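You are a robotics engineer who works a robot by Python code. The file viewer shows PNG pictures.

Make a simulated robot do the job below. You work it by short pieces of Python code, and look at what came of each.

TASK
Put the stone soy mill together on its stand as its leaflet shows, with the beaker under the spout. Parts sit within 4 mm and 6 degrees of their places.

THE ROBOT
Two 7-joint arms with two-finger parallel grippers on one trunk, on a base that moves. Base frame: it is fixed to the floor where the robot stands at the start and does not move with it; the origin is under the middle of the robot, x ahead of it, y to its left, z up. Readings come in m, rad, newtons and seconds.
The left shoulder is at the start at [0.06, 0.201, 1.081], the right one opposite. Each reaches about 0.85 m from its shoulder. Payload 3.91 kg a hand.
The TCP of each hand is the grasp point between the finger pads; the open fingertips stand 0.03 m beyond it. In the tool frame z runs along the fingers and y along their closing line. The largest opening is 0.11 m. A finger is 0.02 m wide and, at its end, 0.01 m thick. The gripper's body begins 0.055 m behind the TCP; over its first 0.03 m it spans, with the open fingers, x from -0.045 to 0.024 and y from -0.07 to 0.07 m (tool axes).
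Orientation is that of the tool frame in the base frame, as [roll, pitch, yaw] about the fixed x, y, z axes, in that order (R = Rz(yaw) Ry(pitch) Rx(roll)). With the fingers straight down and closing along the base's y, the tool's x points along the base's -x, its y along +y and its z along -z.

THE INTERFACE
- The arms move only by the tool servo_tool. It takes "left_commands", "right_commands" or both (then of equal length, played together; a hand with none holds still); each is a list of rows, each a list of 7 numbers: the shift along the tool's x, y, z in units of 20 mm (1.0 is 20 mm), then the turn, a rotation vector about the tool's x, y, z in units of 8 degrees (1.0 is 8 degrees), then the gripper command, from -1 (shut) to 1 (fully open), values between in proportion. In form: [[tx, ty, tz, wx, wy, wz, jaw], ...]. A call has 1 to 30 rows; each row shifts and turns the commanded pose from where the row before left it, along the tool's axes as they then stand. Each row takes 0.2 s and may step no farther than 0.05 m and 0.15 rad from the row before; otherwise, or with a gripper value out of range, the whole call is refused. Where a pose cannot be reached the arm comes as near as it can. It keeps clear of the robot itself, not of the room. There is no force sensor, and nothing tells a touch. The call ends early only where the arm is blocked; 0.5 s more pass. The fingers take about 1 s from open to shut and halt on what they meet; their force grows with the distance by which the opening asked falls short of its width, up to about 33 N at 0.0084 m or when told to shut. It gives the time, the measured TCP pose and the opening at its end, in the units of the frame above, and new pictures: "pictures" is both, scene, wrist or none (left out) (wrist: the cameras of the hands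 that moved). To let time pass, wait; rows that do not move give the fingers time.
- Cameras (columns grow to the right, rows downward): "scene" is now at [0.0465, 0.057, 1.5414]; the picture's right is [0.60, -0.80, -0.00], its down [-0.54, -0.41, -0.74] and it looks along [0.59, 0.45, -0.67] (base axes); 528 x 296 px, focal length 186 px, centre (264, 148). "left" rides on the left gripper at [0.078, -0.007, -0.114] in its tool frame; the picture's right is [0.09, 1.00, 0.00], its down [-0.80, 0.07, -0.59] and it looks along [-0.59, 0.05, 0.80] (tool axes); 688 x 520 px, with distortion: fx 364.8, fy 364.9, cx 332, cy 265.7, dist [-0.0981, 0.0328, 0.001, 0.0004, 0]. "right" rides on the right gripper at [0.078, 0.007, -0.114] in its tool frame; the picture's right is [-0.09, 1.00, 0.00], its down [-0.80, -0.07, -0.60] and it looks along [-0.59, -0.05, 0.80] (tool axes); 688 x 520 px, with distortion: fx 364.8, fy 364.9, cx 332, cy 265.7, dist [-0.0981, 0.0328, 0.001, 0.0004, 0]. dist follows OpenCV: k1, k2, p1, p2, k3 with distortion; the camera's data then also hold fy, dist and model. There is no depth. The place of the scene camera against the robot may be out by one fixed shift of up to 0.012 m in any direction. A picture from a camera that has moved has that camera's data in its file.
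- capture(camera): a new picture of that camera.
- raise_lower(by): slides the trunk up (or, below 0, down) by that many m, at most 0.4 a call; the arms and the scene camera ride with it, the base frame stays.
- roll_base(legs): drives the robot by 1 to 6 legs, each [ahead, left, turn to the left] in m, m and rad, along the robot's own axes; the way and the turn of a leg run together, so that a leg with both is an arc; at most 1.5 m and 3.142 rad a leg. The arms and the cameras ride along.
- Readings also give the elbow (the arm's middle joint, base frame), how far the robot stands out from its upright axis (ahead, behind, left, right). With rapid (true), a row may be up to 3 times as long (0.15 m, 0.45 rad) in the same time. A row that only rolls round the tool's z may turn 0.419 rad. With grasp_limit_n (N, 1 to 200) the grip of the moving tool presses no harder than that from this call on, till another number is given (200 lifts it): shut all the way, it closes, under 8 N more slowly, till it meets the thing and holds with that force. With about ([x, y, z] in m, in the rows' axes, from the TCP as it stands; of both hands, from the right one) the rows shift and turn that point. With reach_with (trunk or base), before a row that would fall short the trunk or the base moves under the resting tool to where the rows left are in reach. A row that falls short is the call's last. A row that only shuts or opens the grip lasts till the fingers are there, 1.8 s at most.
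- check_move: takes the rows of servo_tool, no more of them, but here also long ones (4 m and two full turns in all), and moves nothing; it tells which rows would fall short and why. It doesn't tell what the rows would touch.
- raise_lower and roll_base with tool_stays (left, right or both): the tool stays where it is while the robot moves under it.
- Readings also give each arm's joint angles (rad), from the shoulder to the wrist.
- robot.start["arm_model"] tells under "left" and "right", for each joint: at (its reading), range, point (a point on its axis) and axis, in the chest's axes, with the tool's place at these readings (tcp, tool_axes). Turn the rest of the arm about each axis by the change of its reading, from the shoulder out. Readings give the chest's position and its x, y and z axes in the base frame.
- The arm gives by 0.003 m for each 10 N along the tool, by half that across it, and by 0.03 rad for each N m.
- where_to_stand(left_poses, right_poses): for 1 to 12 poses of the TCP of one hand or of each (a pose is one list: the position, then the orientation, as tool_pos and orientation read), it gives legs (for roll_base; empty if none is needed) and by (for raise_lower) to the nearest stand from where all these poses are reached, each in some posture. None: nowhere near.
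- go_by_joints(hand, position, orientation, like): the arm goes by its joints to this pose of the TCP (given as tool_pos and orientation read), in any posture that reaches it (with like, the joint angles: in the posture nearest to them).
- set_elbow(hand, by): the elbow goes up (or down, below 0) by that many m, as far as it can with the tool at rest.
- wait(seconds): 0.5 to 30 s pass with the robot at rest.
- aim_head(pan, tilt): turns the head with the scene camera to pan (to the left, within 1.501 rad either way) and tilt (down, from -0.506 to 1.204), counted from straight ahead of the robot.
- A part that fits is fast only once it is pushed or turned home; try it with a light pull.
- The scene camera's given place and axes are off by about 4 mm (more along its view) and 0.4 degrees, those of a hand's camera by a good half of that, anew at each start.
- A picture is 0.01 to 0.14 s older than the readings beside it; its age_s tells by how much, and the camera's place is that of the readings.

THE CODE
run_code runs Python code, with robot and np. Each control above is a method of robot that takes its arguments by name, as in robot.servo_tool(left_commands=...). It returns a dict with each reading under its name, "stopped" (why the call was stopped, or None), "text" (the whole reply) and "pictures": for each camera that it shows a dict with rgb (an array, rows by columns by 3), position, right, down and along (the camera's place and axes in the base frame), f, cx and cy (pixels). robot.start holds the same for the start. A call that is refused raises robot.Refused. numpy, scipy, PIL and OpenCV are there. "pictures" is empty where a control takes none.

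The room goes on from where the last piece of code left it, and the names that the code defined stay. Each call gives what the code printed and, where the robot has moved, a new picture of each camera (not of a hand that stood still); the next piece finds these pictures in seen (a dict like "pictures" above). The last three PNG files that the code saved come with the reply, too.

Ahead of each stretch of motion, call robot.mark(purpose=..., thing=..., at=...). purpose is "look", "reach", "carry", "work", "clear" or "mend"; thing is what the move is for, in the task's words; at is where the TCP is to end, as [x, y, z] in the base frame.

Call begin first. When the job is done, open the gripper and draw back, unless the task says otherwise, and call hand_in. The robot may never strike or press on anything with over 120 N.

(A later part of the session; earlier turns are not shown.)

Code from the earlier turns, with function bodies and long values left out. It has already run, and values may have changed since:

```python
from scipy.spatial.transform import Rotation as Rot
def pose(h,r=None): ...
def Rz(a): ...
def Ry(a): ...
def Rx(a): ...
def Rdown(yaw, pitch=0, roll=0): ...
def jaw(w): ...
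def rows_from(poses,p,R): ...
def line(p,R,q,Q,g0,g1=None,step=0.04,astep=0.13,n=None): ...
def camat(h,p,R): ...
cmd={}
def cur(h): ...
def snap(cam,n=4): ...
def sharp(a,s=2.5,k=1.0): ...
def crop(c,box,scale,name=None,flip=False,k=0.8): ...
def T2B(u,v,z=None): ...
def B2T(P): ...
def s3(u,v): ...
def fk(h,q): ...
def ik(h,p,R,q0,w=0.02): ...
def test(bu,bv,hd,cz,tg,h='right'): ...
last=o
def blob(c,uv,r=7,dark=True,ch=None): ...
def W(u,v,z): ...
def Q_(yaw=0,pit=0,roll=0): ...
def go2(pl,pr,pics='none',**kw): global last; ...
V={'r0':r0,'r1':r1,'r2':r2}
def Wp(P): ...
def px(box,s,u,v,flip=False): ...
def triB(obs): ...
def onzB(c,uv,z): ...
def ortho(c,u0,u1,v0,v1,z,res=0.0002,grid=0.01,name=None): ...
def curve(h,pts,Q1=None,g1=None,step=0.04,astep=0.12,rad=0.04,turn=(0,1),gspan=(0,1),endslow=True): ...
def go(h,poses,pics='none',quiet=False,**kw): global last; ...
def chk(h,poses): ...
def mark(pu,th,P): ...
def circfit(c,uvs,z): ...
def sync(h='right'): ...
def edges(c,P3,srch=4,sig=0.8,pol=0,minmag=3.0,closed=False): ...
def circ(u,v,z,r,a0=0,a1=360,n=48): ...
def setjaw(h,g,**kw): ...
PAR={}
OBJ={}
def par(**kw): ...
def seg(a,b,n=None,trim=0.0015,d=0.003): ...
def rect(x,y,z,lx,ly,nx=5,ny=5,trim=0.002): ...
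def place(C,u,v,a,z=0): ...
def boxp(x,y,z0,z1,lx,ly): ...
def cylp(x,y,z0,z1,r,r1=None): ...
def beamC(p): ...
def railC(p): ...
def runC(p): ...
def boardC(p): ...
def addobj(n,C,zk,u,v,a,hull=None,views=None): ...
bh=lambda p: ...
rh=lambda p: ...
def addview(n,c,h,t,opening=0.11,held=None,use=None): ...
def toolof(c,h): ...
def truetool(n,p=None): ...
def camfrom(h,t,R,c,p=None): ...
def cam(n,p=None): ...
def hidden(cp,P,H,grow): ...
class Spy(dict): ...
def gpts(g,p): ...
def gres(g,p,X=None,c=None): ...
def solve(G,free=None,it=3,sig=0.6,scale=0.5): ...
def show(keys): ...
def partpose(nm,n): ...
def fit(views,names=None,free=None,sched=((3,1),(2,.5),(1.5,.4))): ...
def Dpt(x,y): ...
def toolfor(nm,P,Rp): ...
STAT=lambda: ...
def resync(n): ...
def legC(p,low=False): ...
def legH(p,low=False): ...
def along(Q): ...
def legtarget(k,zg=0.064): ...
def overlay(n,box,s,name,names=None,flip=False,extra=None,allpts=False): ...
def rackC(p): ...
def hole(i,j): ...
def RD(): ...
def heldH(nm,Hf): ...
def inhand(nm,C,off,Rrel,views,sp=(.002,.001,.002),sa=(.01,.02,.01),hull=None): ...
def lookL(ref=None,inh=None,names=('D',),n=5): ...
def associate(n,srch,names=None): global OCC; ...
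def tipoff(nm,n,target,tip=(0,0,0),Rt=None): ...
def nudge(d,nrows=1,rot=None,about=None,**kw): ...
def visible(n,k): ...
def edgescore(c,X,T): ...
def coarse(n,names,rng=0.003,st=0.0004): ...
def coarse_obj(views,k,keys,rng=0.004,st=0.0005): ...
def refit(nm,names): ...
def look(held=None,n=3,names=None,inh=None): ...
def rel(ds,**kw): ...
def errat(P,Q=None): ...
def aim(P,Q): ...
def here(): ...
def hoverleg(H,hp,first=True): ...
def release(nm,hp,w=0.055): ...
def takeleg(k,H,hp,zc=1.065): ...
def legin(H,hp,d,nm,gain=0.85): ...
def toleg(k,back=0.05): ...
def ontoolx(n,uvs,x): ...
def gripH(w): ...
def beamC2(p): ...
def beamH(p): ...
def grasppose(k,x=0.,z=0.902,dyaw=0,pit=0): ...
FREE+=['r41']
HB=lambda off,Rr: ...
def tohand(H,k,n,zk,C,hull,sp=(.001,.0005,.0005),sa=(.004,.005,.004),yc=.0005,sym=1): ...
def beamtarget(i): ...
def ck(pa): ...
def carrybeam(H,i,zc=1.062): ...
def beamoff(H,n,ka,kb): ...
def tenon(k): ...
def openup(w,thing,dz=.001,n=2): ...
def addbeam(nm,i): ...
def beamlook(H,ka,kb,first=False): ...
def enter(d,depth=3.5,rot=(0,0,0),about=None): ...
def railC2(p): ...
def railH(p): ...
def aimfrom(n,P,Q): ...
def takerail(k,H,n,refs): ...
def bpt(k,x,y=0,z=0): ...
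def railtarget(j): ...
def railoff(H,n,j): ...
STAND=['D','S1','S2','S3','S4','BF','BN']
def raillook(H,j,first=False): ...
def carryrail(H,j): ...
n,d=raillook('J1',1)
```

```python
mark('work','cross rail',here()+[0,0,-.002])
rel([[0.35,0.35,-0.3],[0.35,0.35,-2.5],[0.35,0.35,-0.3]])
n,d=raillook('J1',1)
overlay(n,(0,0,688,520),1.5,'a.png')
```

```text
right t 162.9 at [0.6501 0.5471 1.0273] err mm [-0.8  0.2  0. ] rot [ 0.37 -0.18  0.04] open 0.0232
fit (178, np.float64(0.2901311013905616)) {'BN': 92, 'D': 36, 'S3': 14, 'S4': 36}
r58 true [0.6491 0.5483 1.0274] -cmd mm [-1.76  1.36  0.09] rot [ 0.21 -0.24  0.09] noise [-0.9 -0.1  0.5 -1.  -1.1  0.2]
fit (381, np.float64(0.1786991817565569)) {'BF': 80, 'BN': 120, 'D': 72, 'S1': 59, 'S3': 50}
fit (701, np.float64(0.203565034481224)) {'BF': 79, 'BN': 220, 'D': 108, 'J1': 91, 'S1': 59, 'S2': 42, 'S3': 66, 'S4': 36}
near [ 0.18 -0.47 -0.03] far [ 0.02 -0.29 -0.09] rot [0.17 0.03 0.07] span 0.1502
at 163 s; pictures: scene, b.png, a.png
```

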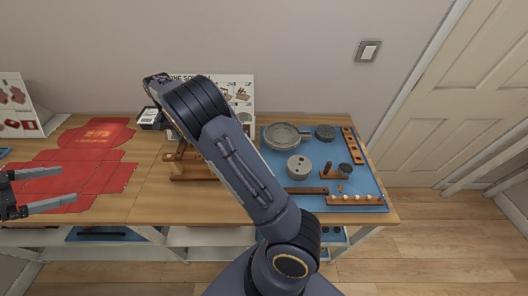

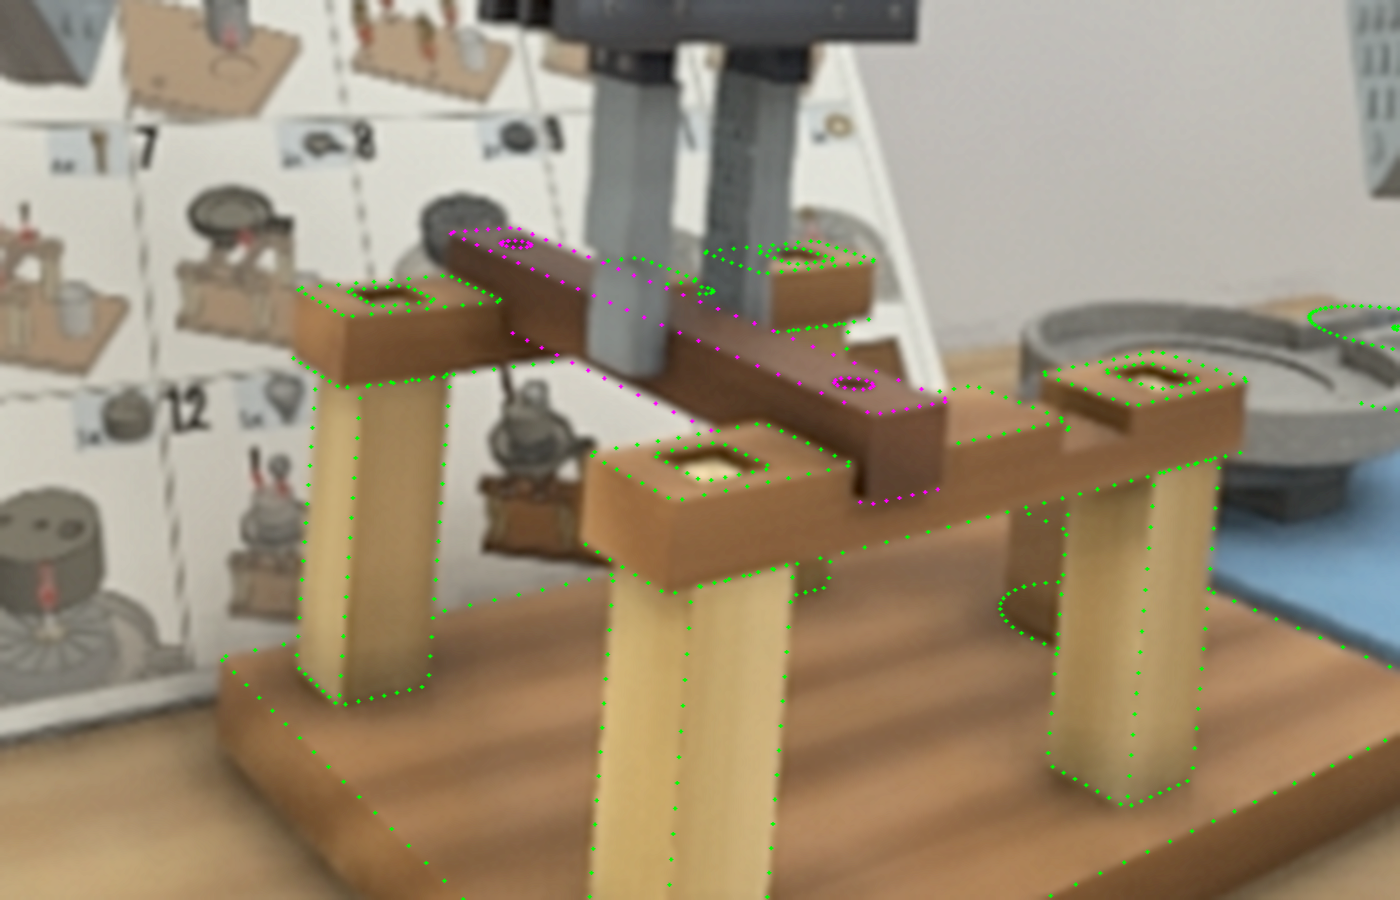

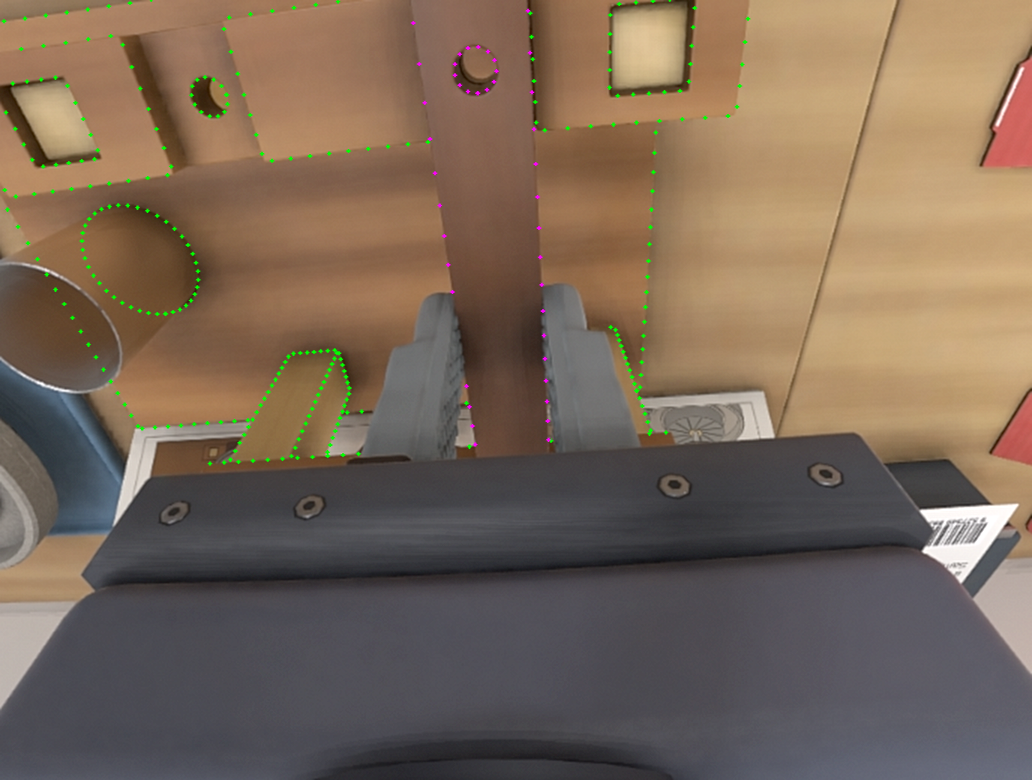

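```python
P,M=partpose('J1',n);print(P,M)
openup(0.04,'cross rail')
par(Rz_=(float(P[2]),.0005))
addobj('RL',railC2,'Rz_',(P[0],.0006),(P[1],.0006),np.degrees(np.arctan2(M[1,0],M[0,0])),railH,[last['clock']-.3,1e9])
STAND.append('RL')
g,Q=grasppose('RB',-0.008,0.9025);gc,Qc=aim(g,Q);p0=here();print(g,gc,np.degrees(PAR['RBa']))
pa=curve('right',[[p0[0],p0[1],1.075],[gc[0],gc[1],1.07],gc+[0,0,.045]],Qc,jaw(.036),rad=[.03,.08],turn=(.12,.85),astep=.1,step=.035)
print(len(pa),chk('right',pa))
```

```text
[0.6572 0.5488 1.0109] [[ 0.9999 -0.0129  0.0005]
 [ 0.0129  0.9999 -0.003 ]
 [-0.0004  0.003   1.    ]]
right t 163.9 at [0.6499 0.5486 1.028 ] err mm [-0.9  1.8 -0.3] rot [ 0.25 -0.18  0.04] open 0.0398
[0.5051 0.0784 0.9025] [0.5062 0.0776 0.9034] 89.9454294627926
22 True
at 164 s; pictures: scene, right
```

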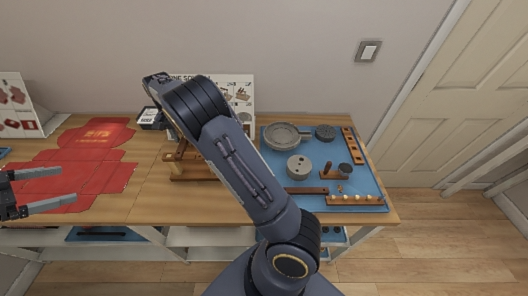

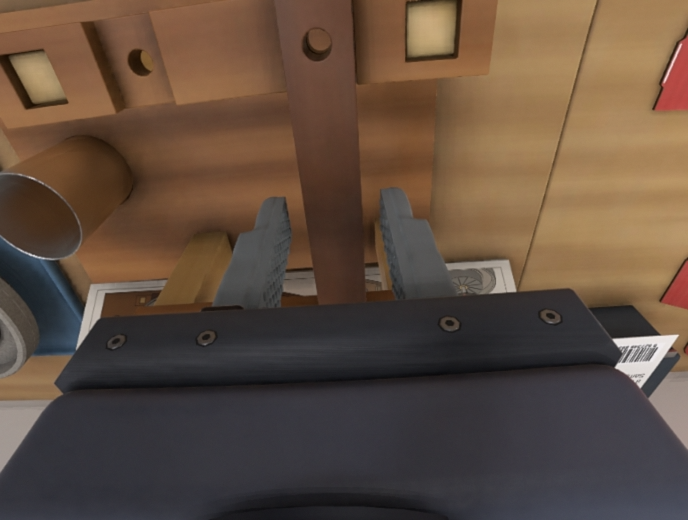

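```python
mark('reach','cross rail',g)
go('right',pa)
n=look(names=['UN','HO','FN','RK','RB']);FREE.append(n)
overlay(n,(0,0,688,520),1.8,'a.png')
print([ (k,OBJ[k]['t']) for k in OBJ if not OBJ[k].get('inhand')])
```

```text
right t 169.1 at [0.5059 0.0778 0.9455] err mm [-0.3  0.2 -2.9] rot [-0.09 -0.52 -0.24] open 0.0361
fit (142, np.float64(0.12171860543163257)) {'HO': 11, 'RB': 54, 'UN': 77}
r59 true [0.5063 0.0776 0.9464] -cmd mm [ 0.15 -0.09 -2.03] rot [-0.18 -0.56 -0.27] noise [ 0.3 -0.7 -0.7  0.5 -0.2  0.1]
[('BR', [0, 138.2]), ('BL', [0, 120.0]), ('RA', [0, 153.5]), ('RB', [0, 1000000000.0]), ('UN', [0, 1000000000.0]), ('D', [0, 1000000000.0]), ('L1', [0, 44.800000000000004]), ('L2', [0, 70.99]), ('L3', [0, 87.58999999999999]), ('L4', [0, 105.89]), ('RK', [0, 1000000000.0]), ('RK1', [45, 1000000000.0]), ('RK2', [71.5, 1000000000.0]), ('RK3', [88.1, 1000000000.0]), ('RK4', [106.4, 1000000000.0]), ('S3', [63.1, 1000000000.0]), ('S4', [80.6, 1000000000.0]), ('BD', [0, 1000000000.0]), ('S1', [97.8, 1000000000.0]), ('S2', [114.7, 1000000000.0]), ('BF', [131.5, 1000000000.0]), ('FN', [0, 1000000000.0]), ('HO', [0, 1000000000.0]), ('BN', [147.7, 1000000000.0]), ('RL', [163.6, 1000000000.0])]
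at 169 s; pictures: scene, right, a.png
```

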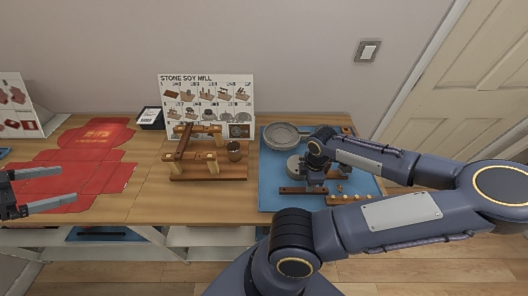

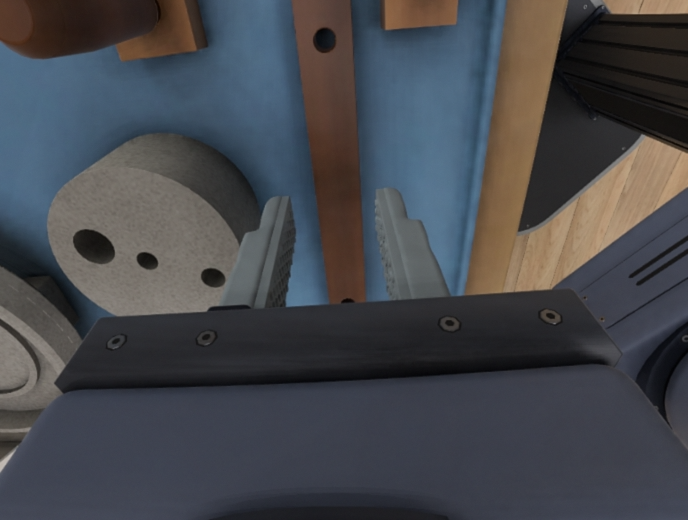

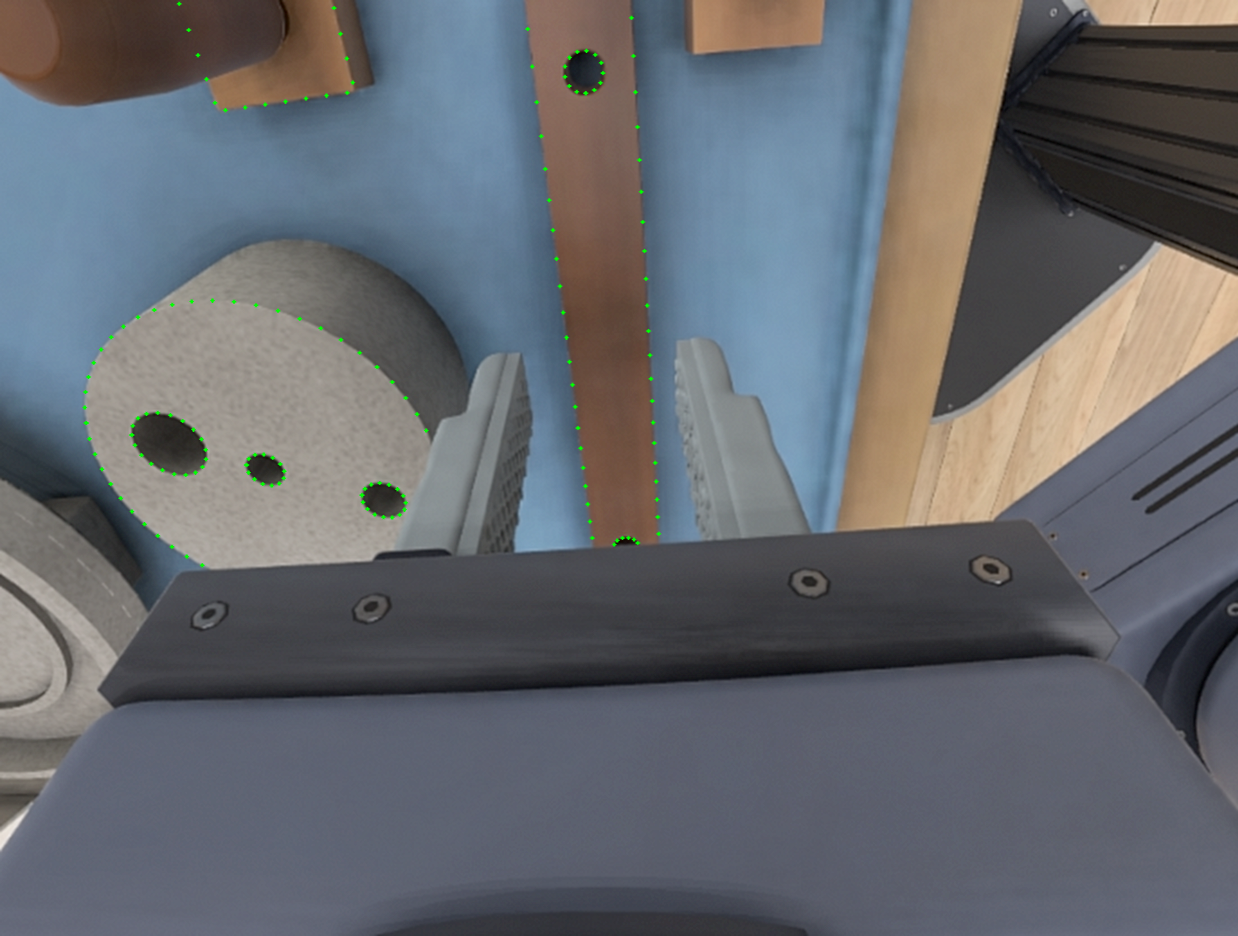

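```python
n=takerail('RB','J2',n,['UN','HO'])
s=lookL(n,None,['D','S1','S3','BN','BF','RL'])
fit([s],['RL','D','S1','S3','BN','BF'],lambda k:k.startswith(s+'_') or k[:2]=='RL',((1.5,.4),(1.5,.4)));show(['RLu','RLv','RLa','Rz_'])
overlay(s,(200,40,560,260),4,'b.png',flip=True)
```

```text
right t 171.0 at [0.5042 0.0795 0.9032] err mm [-0.8  1.  -1.3] rot [ 0.1  -0.22  0.01] open 0.0231
fit (37, np.float64(0.09881789345077224)) {'HO': 10, 'UN': 27}
r60 true [0.5043 0.0793 0.9029] -cmd mm [-0.68  0.79 -1.64] rot [ 0.17 -0.25 -0.09] noise [ 0.  -0.7 -0.4  0.3 -0.5  0. ]
before closing [-0.0071 -0.0004  0.0159] [[-1.0, -0.001, -0.003], [-0.001, 1.0, 0.003], [0.003, 0.003, -1.0]]
fit (35, np.float64(0.37558173847878873)) {'J2': 35}
J2p0=-7.21±0.13  J2r0=-0.00±4.00  J2p1=0.36±0.10  J2r1=0.30±4.60  J2p2=15.84±0.39  J2r2=0.33±1.56
fit (519, np.float64(0.1866999135790012)) {'BF': 115, 'BN': 130, 'D': 77, 'RL': 86, 'S1': 58, 'S3': 53}
fit (526, np.float64(0.17314035728767396)) {'BF': 117, 'BN': 133, 'D': 77, 'RL': 90, 'S1': 56, 'S3': 53}
RLu=657.31±0.36  RLv=548.83±0.28  RLa=0.84±0.25  Rz_=1010.93±0.00
at 171 s; pictures: scene, right, a.png, b.png
```

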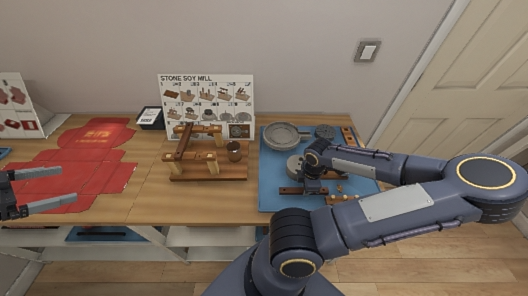

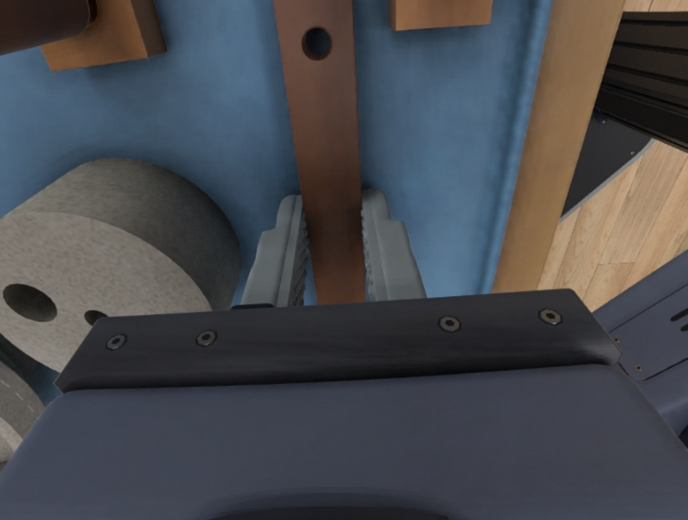

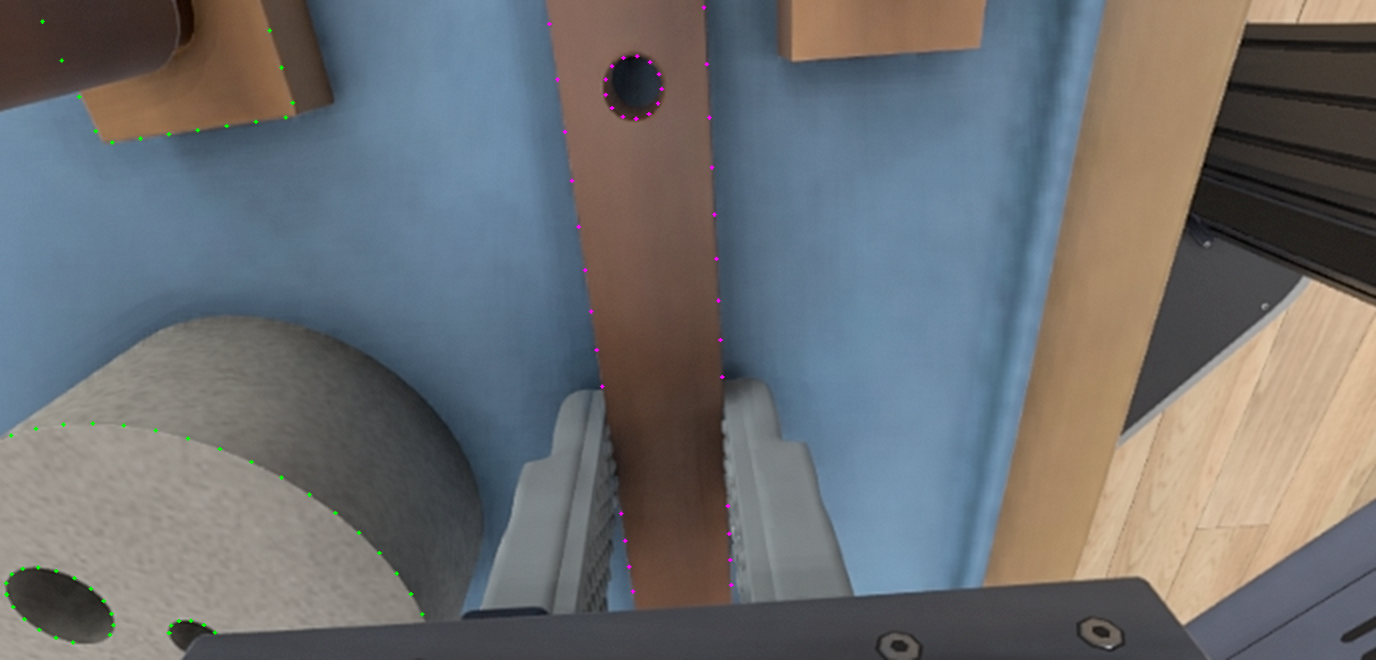

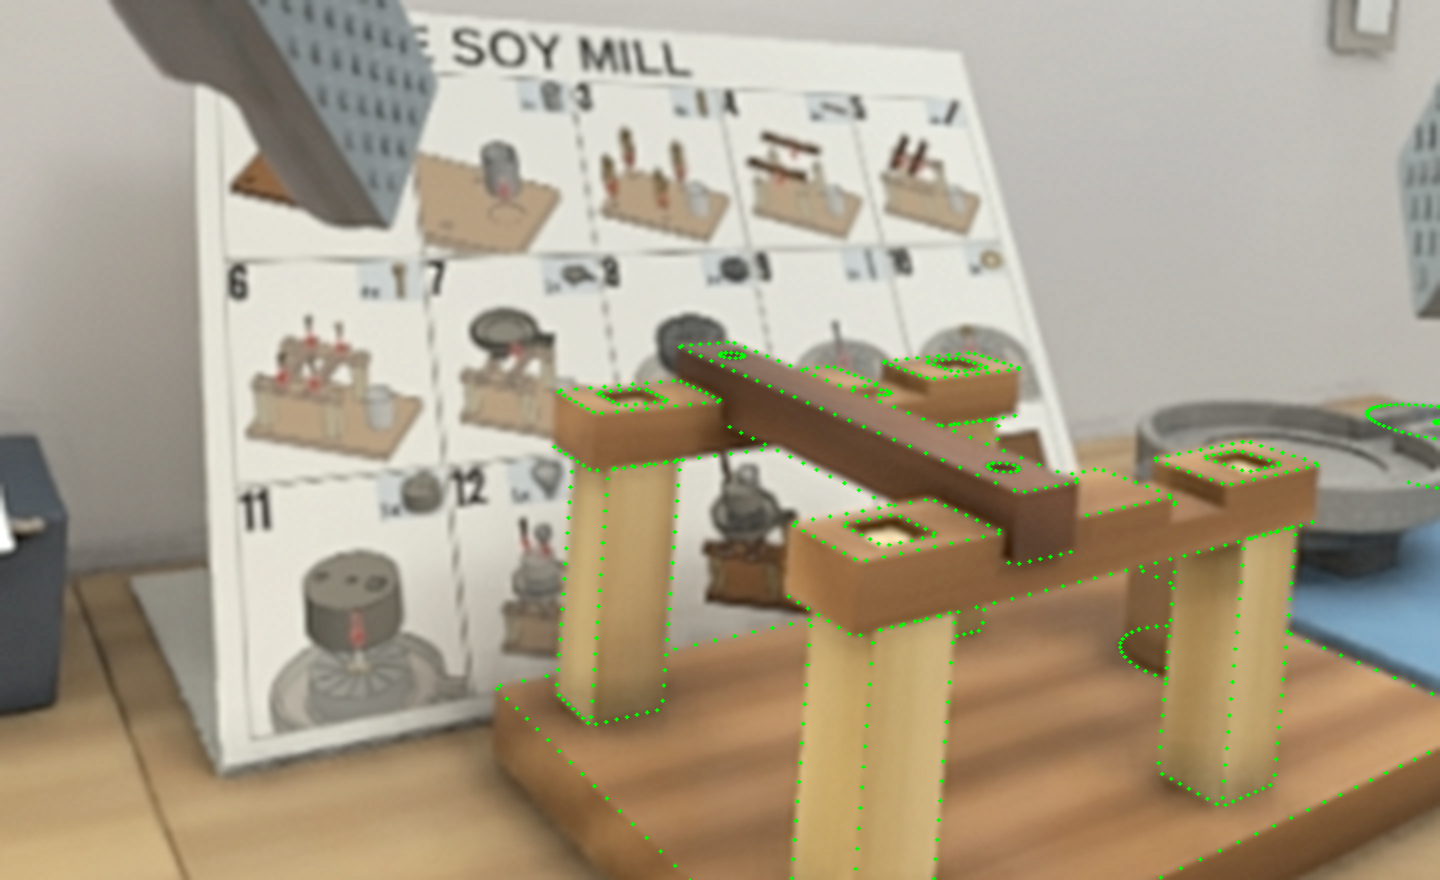

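```python
n,d=carryrail('J2',-1)
```

```text
24
right t 176.3 at [0.6499 0.4782 1.0409] err mm [-1.2  0.8  0.2] rot [ 0.29 -0.53 -0.18] open 0.0231
[-0.431, 0.684, -0.805, 1.337, 0.143, 1.197, 0.569]
fit (162, np.float64(0.3852881112816879)) {'BF': 6, 'BN': 71, 'D': 26, 'RL': 59}
r61 true [0.6502 0.4772 1.0412] -cmd mm [-0.91 -0.29  0.5 ] rot [ 0.2  -0.42 -0.23] noise [-0.8 -0.6 -0.1 -0.7 -0.2  0.7]
fit (375, np.float64(0.16158459090217914)) {'BF': 81, 'BN': 110, 'D': 74, 'S1': 59, 'S3': 51}
fit (768, np.float64(0.18981796741219936)) {'BF': 80, 'BN': 172, 'D': 98, 'J2': 111, 'RL': 144, 'S1': 58, 'S2': 51, 'S3': 54}
near [-0.75 -0.94 14.72] far [-0.84 -2.08 14.92] rot [ 0.19 -0.08 -0.44] span 0.1501
BFu=732.90±0.42  BFv=515.25±0.37  BFa=91.00±0.32  BNu=582.86±0.10  BNv=512.88±0.08  BNa=90.93±0.05  J2p0=-7.22±0.13  J2r0=-0.19±3.82  J2p1=0.42±0.11  J2r1=1.26±2.03  J2p2=15.64±0.17  J2r2=0.51±1.83
at 176 s; pictures: scene, right, a.png, b.png
```

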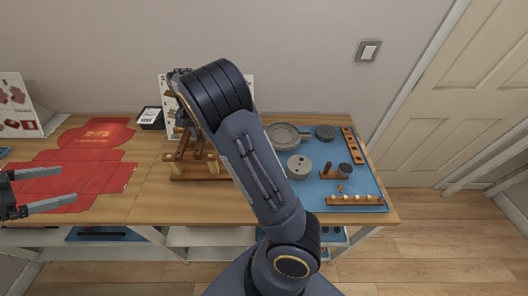

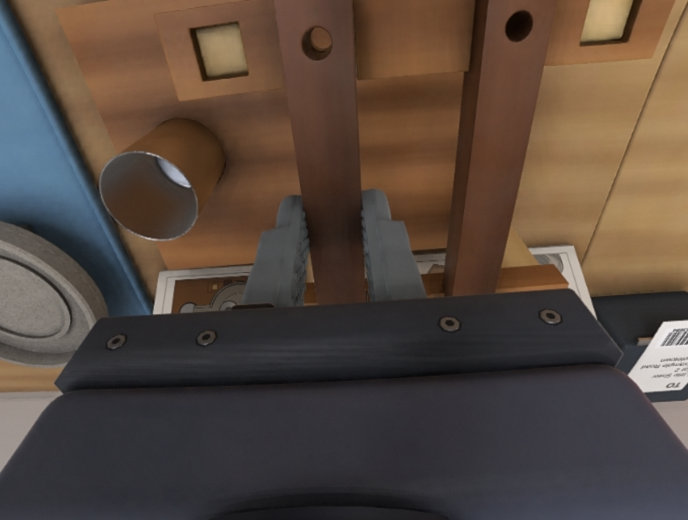

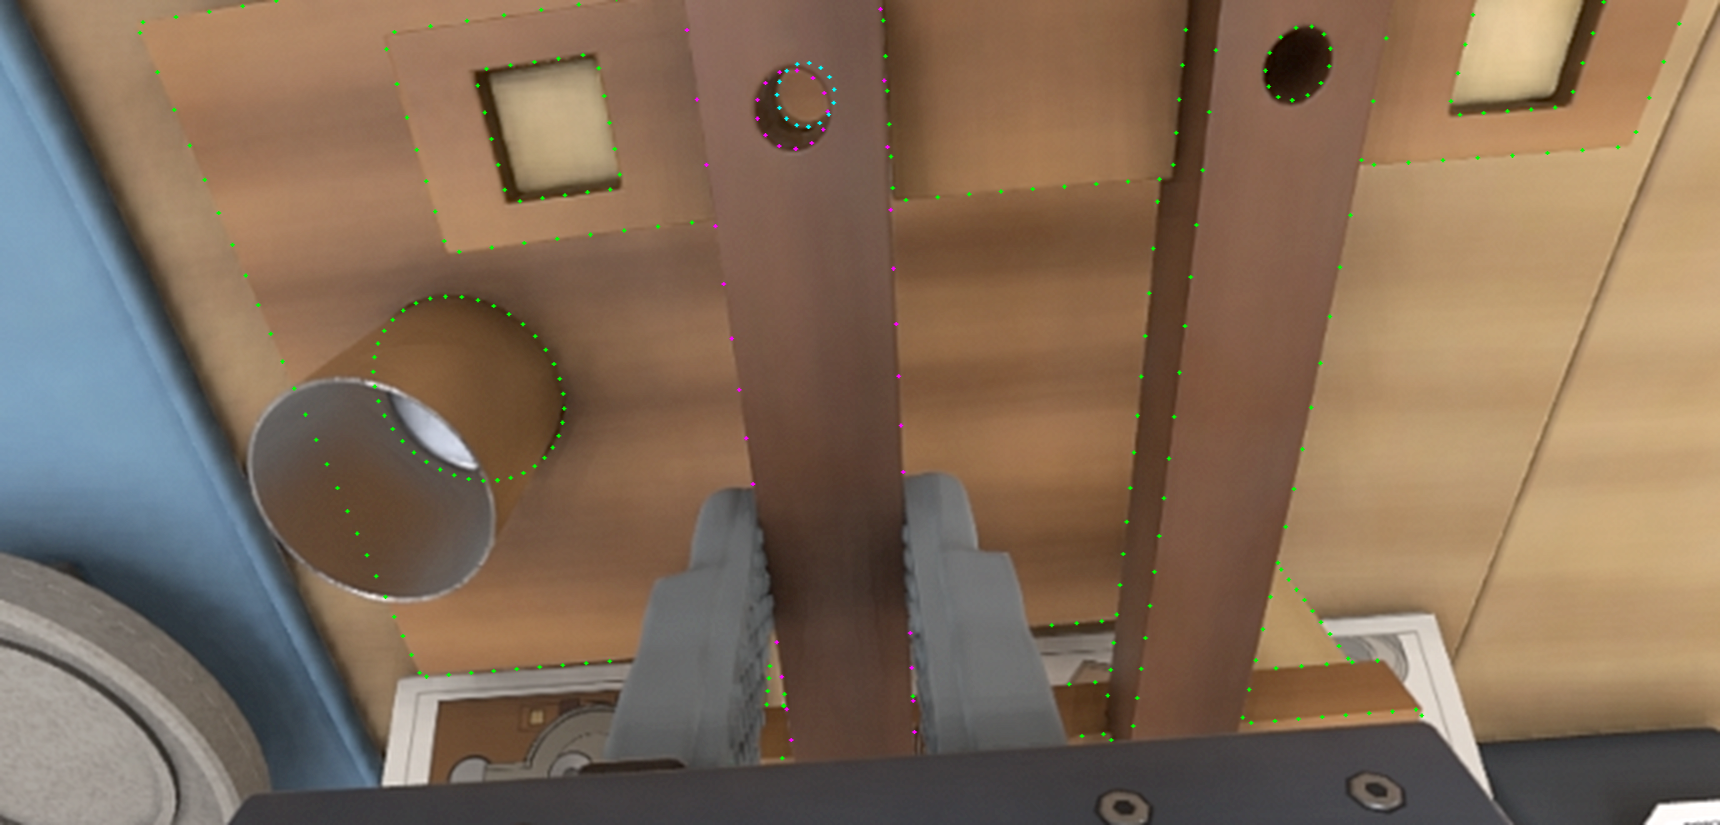

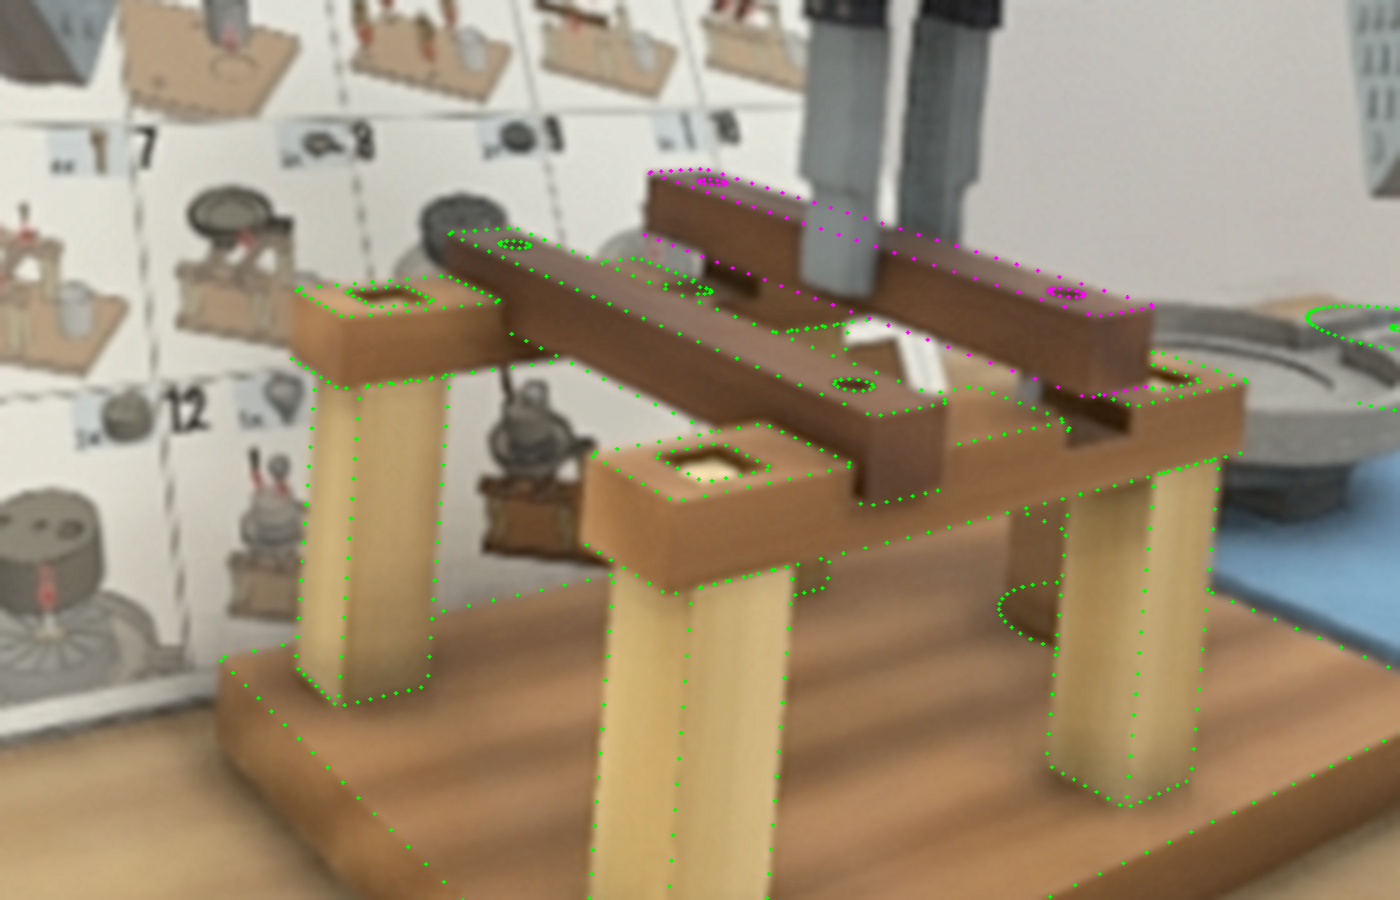

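```python
p,R=cur('right');Q=Rot.from_rotvec([0,0,np.radians(.55)]).as_matrix()@R
c=np.array([0.7,1.3,0])
go('right',[(p+Wp((c+[0,0,z])/1000),Q,-1) for z in (-2.5,-5,-7,-10,-13,-15)])
n,d=raillook('J2',-1)
```

```text
right t 177.6 at [0.6509 0.4788 1.0342] err mm [-0.9  0.   8.5] rot [ 0.69 -0.29 -0.16] open 0.0231
fit (156, np.float64(0.20746234388599805)) {'BF': 6, 'BN': 70, 'D': 21, 'RL': 53, 'S3': 6}
r62 true [0.6505 0.4798 1.0344] -cmd mm [-1.3   1.06  8.68] rot [ 0.61 -0.19 -0.25] noise [ 0.  -0.2 -0.3 -0.8 -0.1 -1.4]
fit (346, np.float64(0.18611881985997988)) {'BF': 60, 'BN': 97, 'D': 75, 'S1': 61, 'S3': 53}
fit (739, np.float64(0.19503021869213655)) {'BF': 65, 'BN': 166, 'D': 97, 'J2': 98, 'RL': 141, 'S1': 60, 'S2': 50, 'S3': 62}
near [-0.63  1.32  7.96] far [-0.74  1.64  7.63] rot [0.6  0.13 0.12] span 0.1501
at 178 s; pictures: scene, right, a.png, b.png
```

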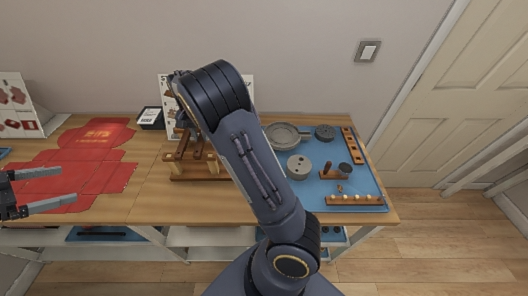

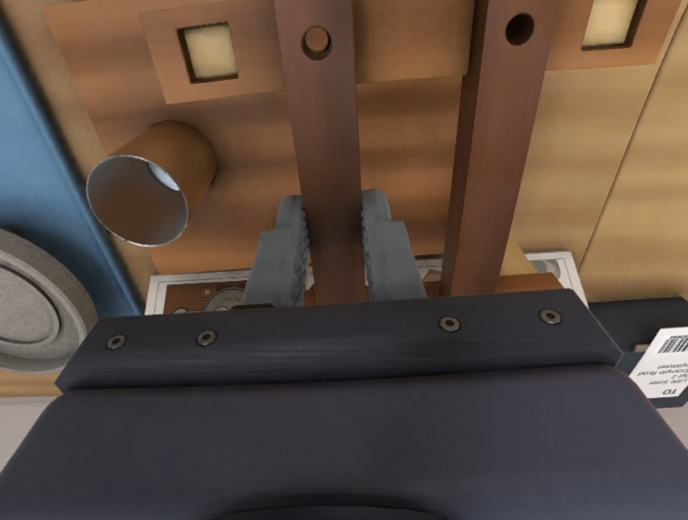

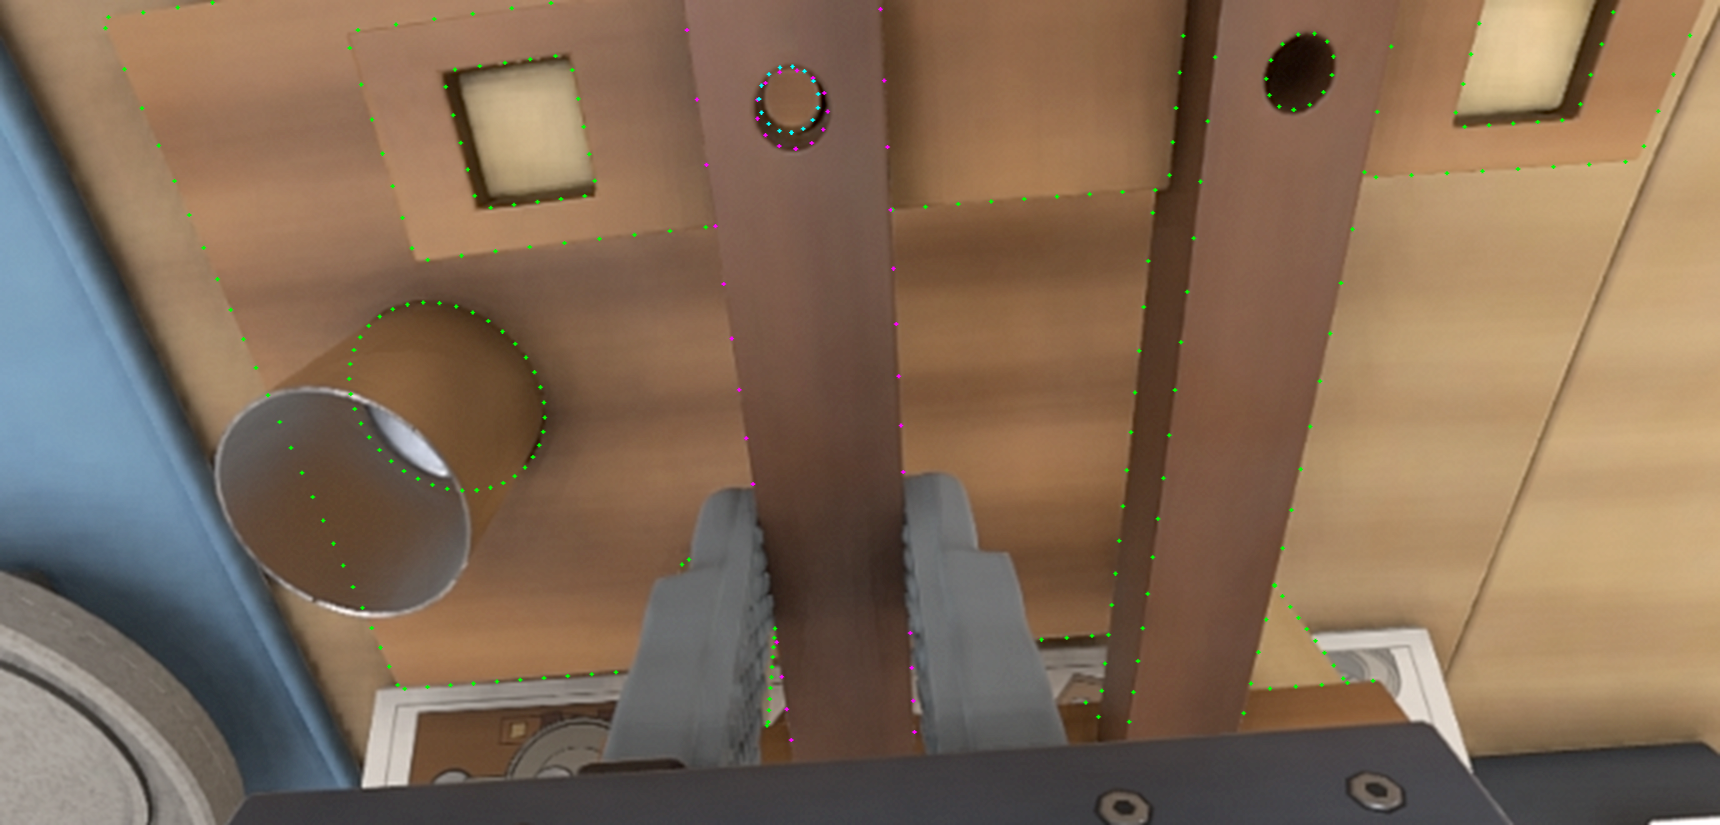

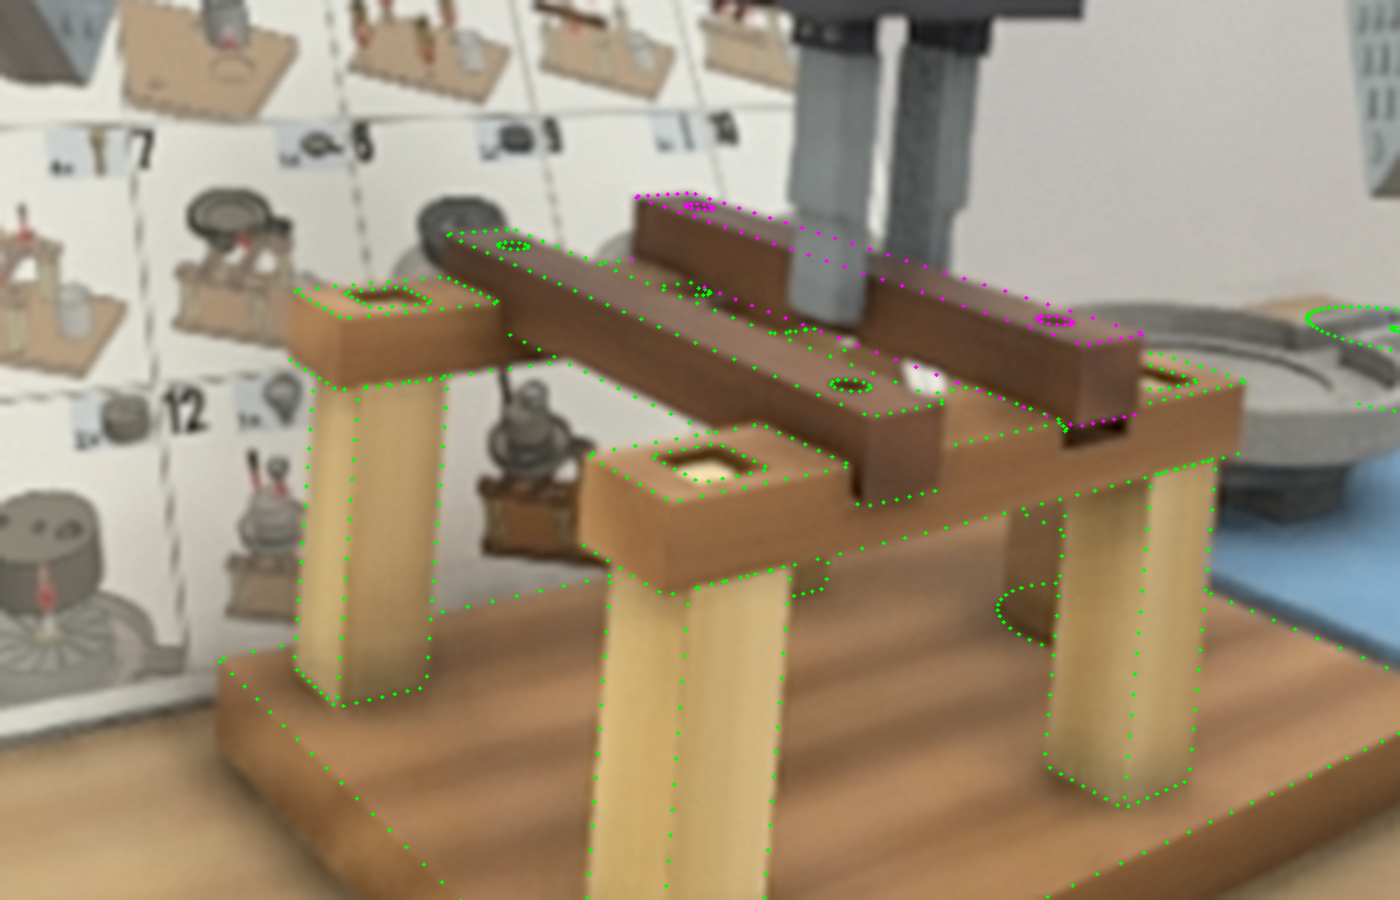

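```python
rel([[0,0,5],[0,0,7.8],[0.25,-0.6,7.8],[0.5,-1.2,7.6],[0.5,-1.2,6]])
n,d=raillook('J2',-1)
```

```text
right t 178.8 at [0.6512 0.4809 1.0341] err mm [-1.1  3.3  2.4] rot [ 0.47 -0.35 -0.27] open 0.0231
fit (159, np.float64(0.2353625455551149)) {'BF': 6, 'BN': 69, 'D': 23, 'RL': 55, 'S3': 6}
r63 true [0.6513 0.4799 1.0345] -cmd mm [-1.08  2.3   2.78] rot [ 0.33 -0.21 -0.32] noise [-0.8  0.3  0.1  0.1  0.4 -0.5]
fit (344, np.float64(0.16675573424663626)) {'BF': 64, 'BN': 97, 'D': 74, 'S1': 58, 'S3': 51}
fit (735, np.float64(0.18800024220908915)) {'BF': 67, 'BN': 164, 'D': 96, 'J2': 96, 'RL': 141, 'S1': 57, 'S2': 53, 'S3': 61}
near [0.1  1.38 8.03] far [-0.    1.5   7.74] rot [0.31 0.12 0.05] span 0.1501
at 179 s; pictures: scene, a.png, b.png
```

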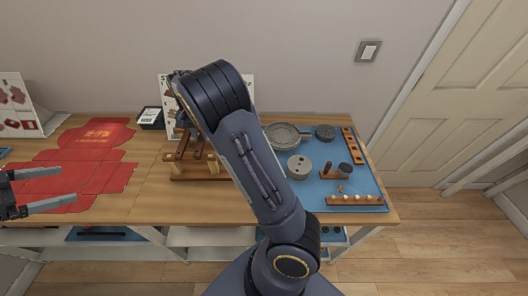

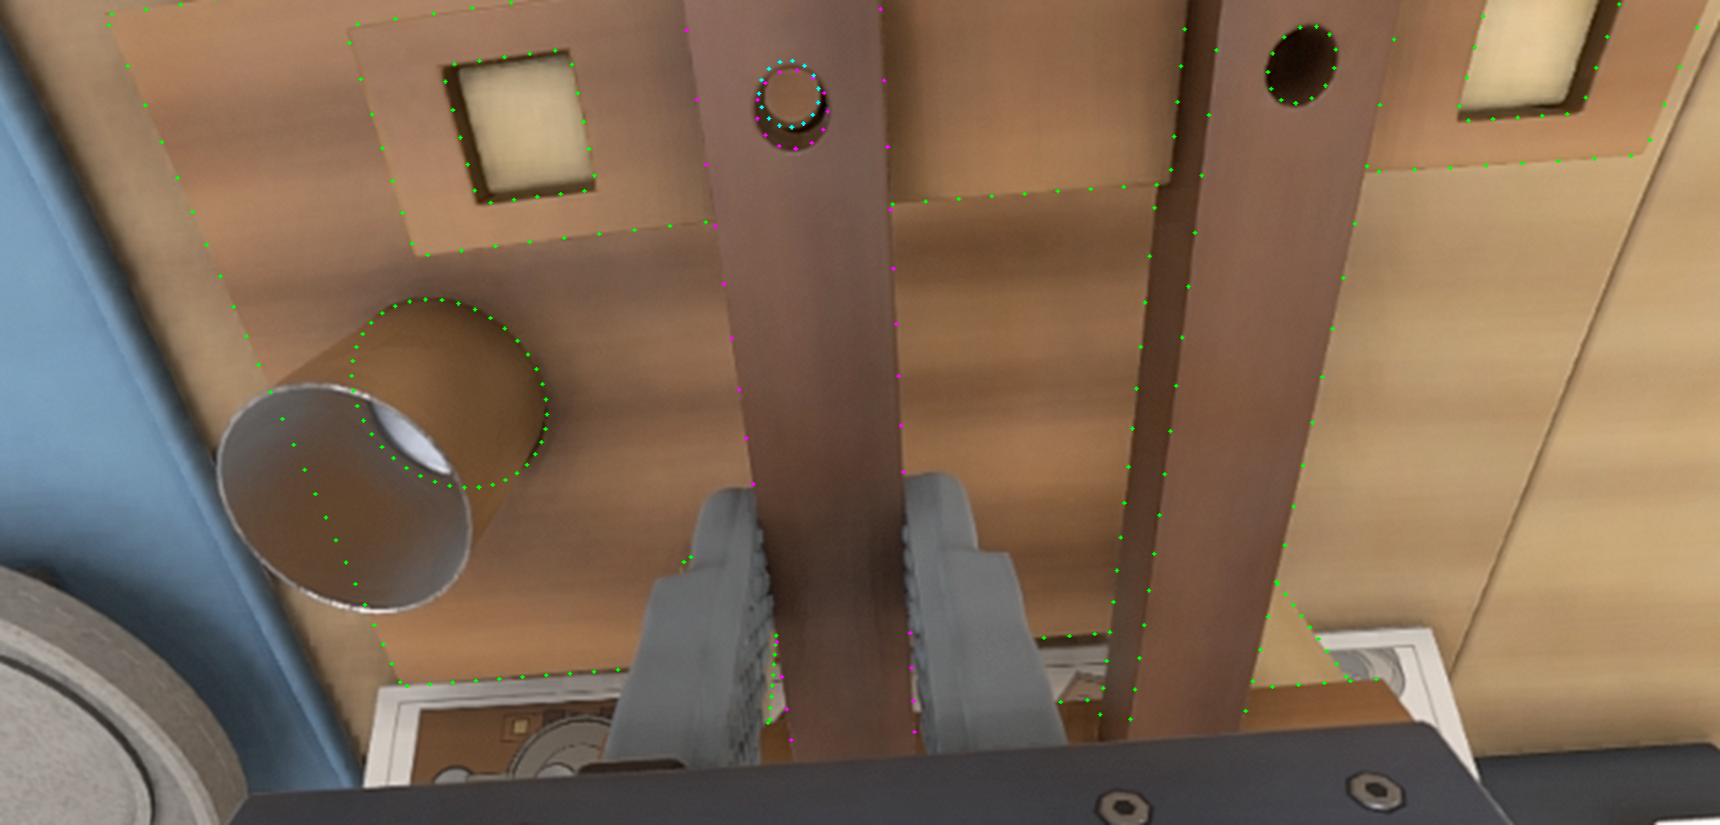

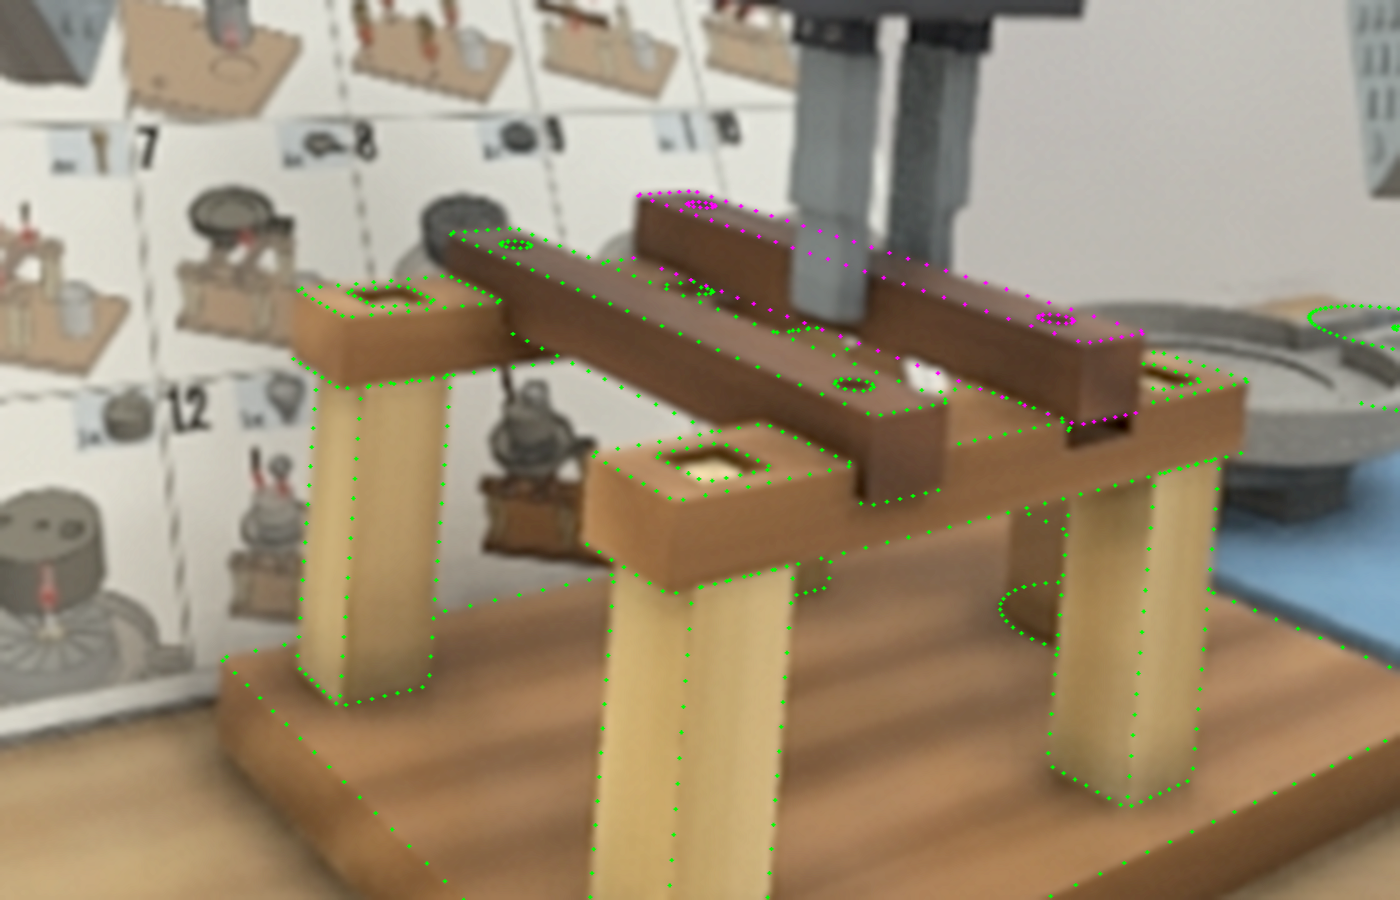

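```python
rel([[0,0,2.2],[0,0,3.6]])
n,d=raillook('J2',-1)
```

```text
right t 179.5 at [0.6527 0.4785 1.0359] err mm [0.4 1.  0.6] rot [ 0.18 -0.41 -0.27] open 0.0231
fit (157, np.float64(0.2391699978169061)) {'BF': 6, 'BN': 65, 'D': 20, 'RL': 60, 'S3': 6}
r64 true [0.6521 0.4782 1.0353] -cmd mm [-0.25  0.66 -0.03] rot [ 0.13 -0.41 -0.31] noise [ 0.9 -0.4 -0.  -0.3  0.6 -0.9]
fit (350, np.float64(0.17708518886138142)) {'BF': 64, 'BN': 101, 'D': 73, 'S1': 60, 'S3': 52}
fit (742, np.float64(0.2072110113540684)) {'BF': 69, 'BN': 166, 'D': 94, 'J2': 98, 'RL': 147, 'S1': 58, 'S2': 51, 'S3': 59}
near [ 0.99 -0.31  8.58] far [ 0.88 -0.18  8.78] rot [ 0.1  -0.07  0.05] span 0.1501
at 180 s; pictures: scene, a.png, b.png
```

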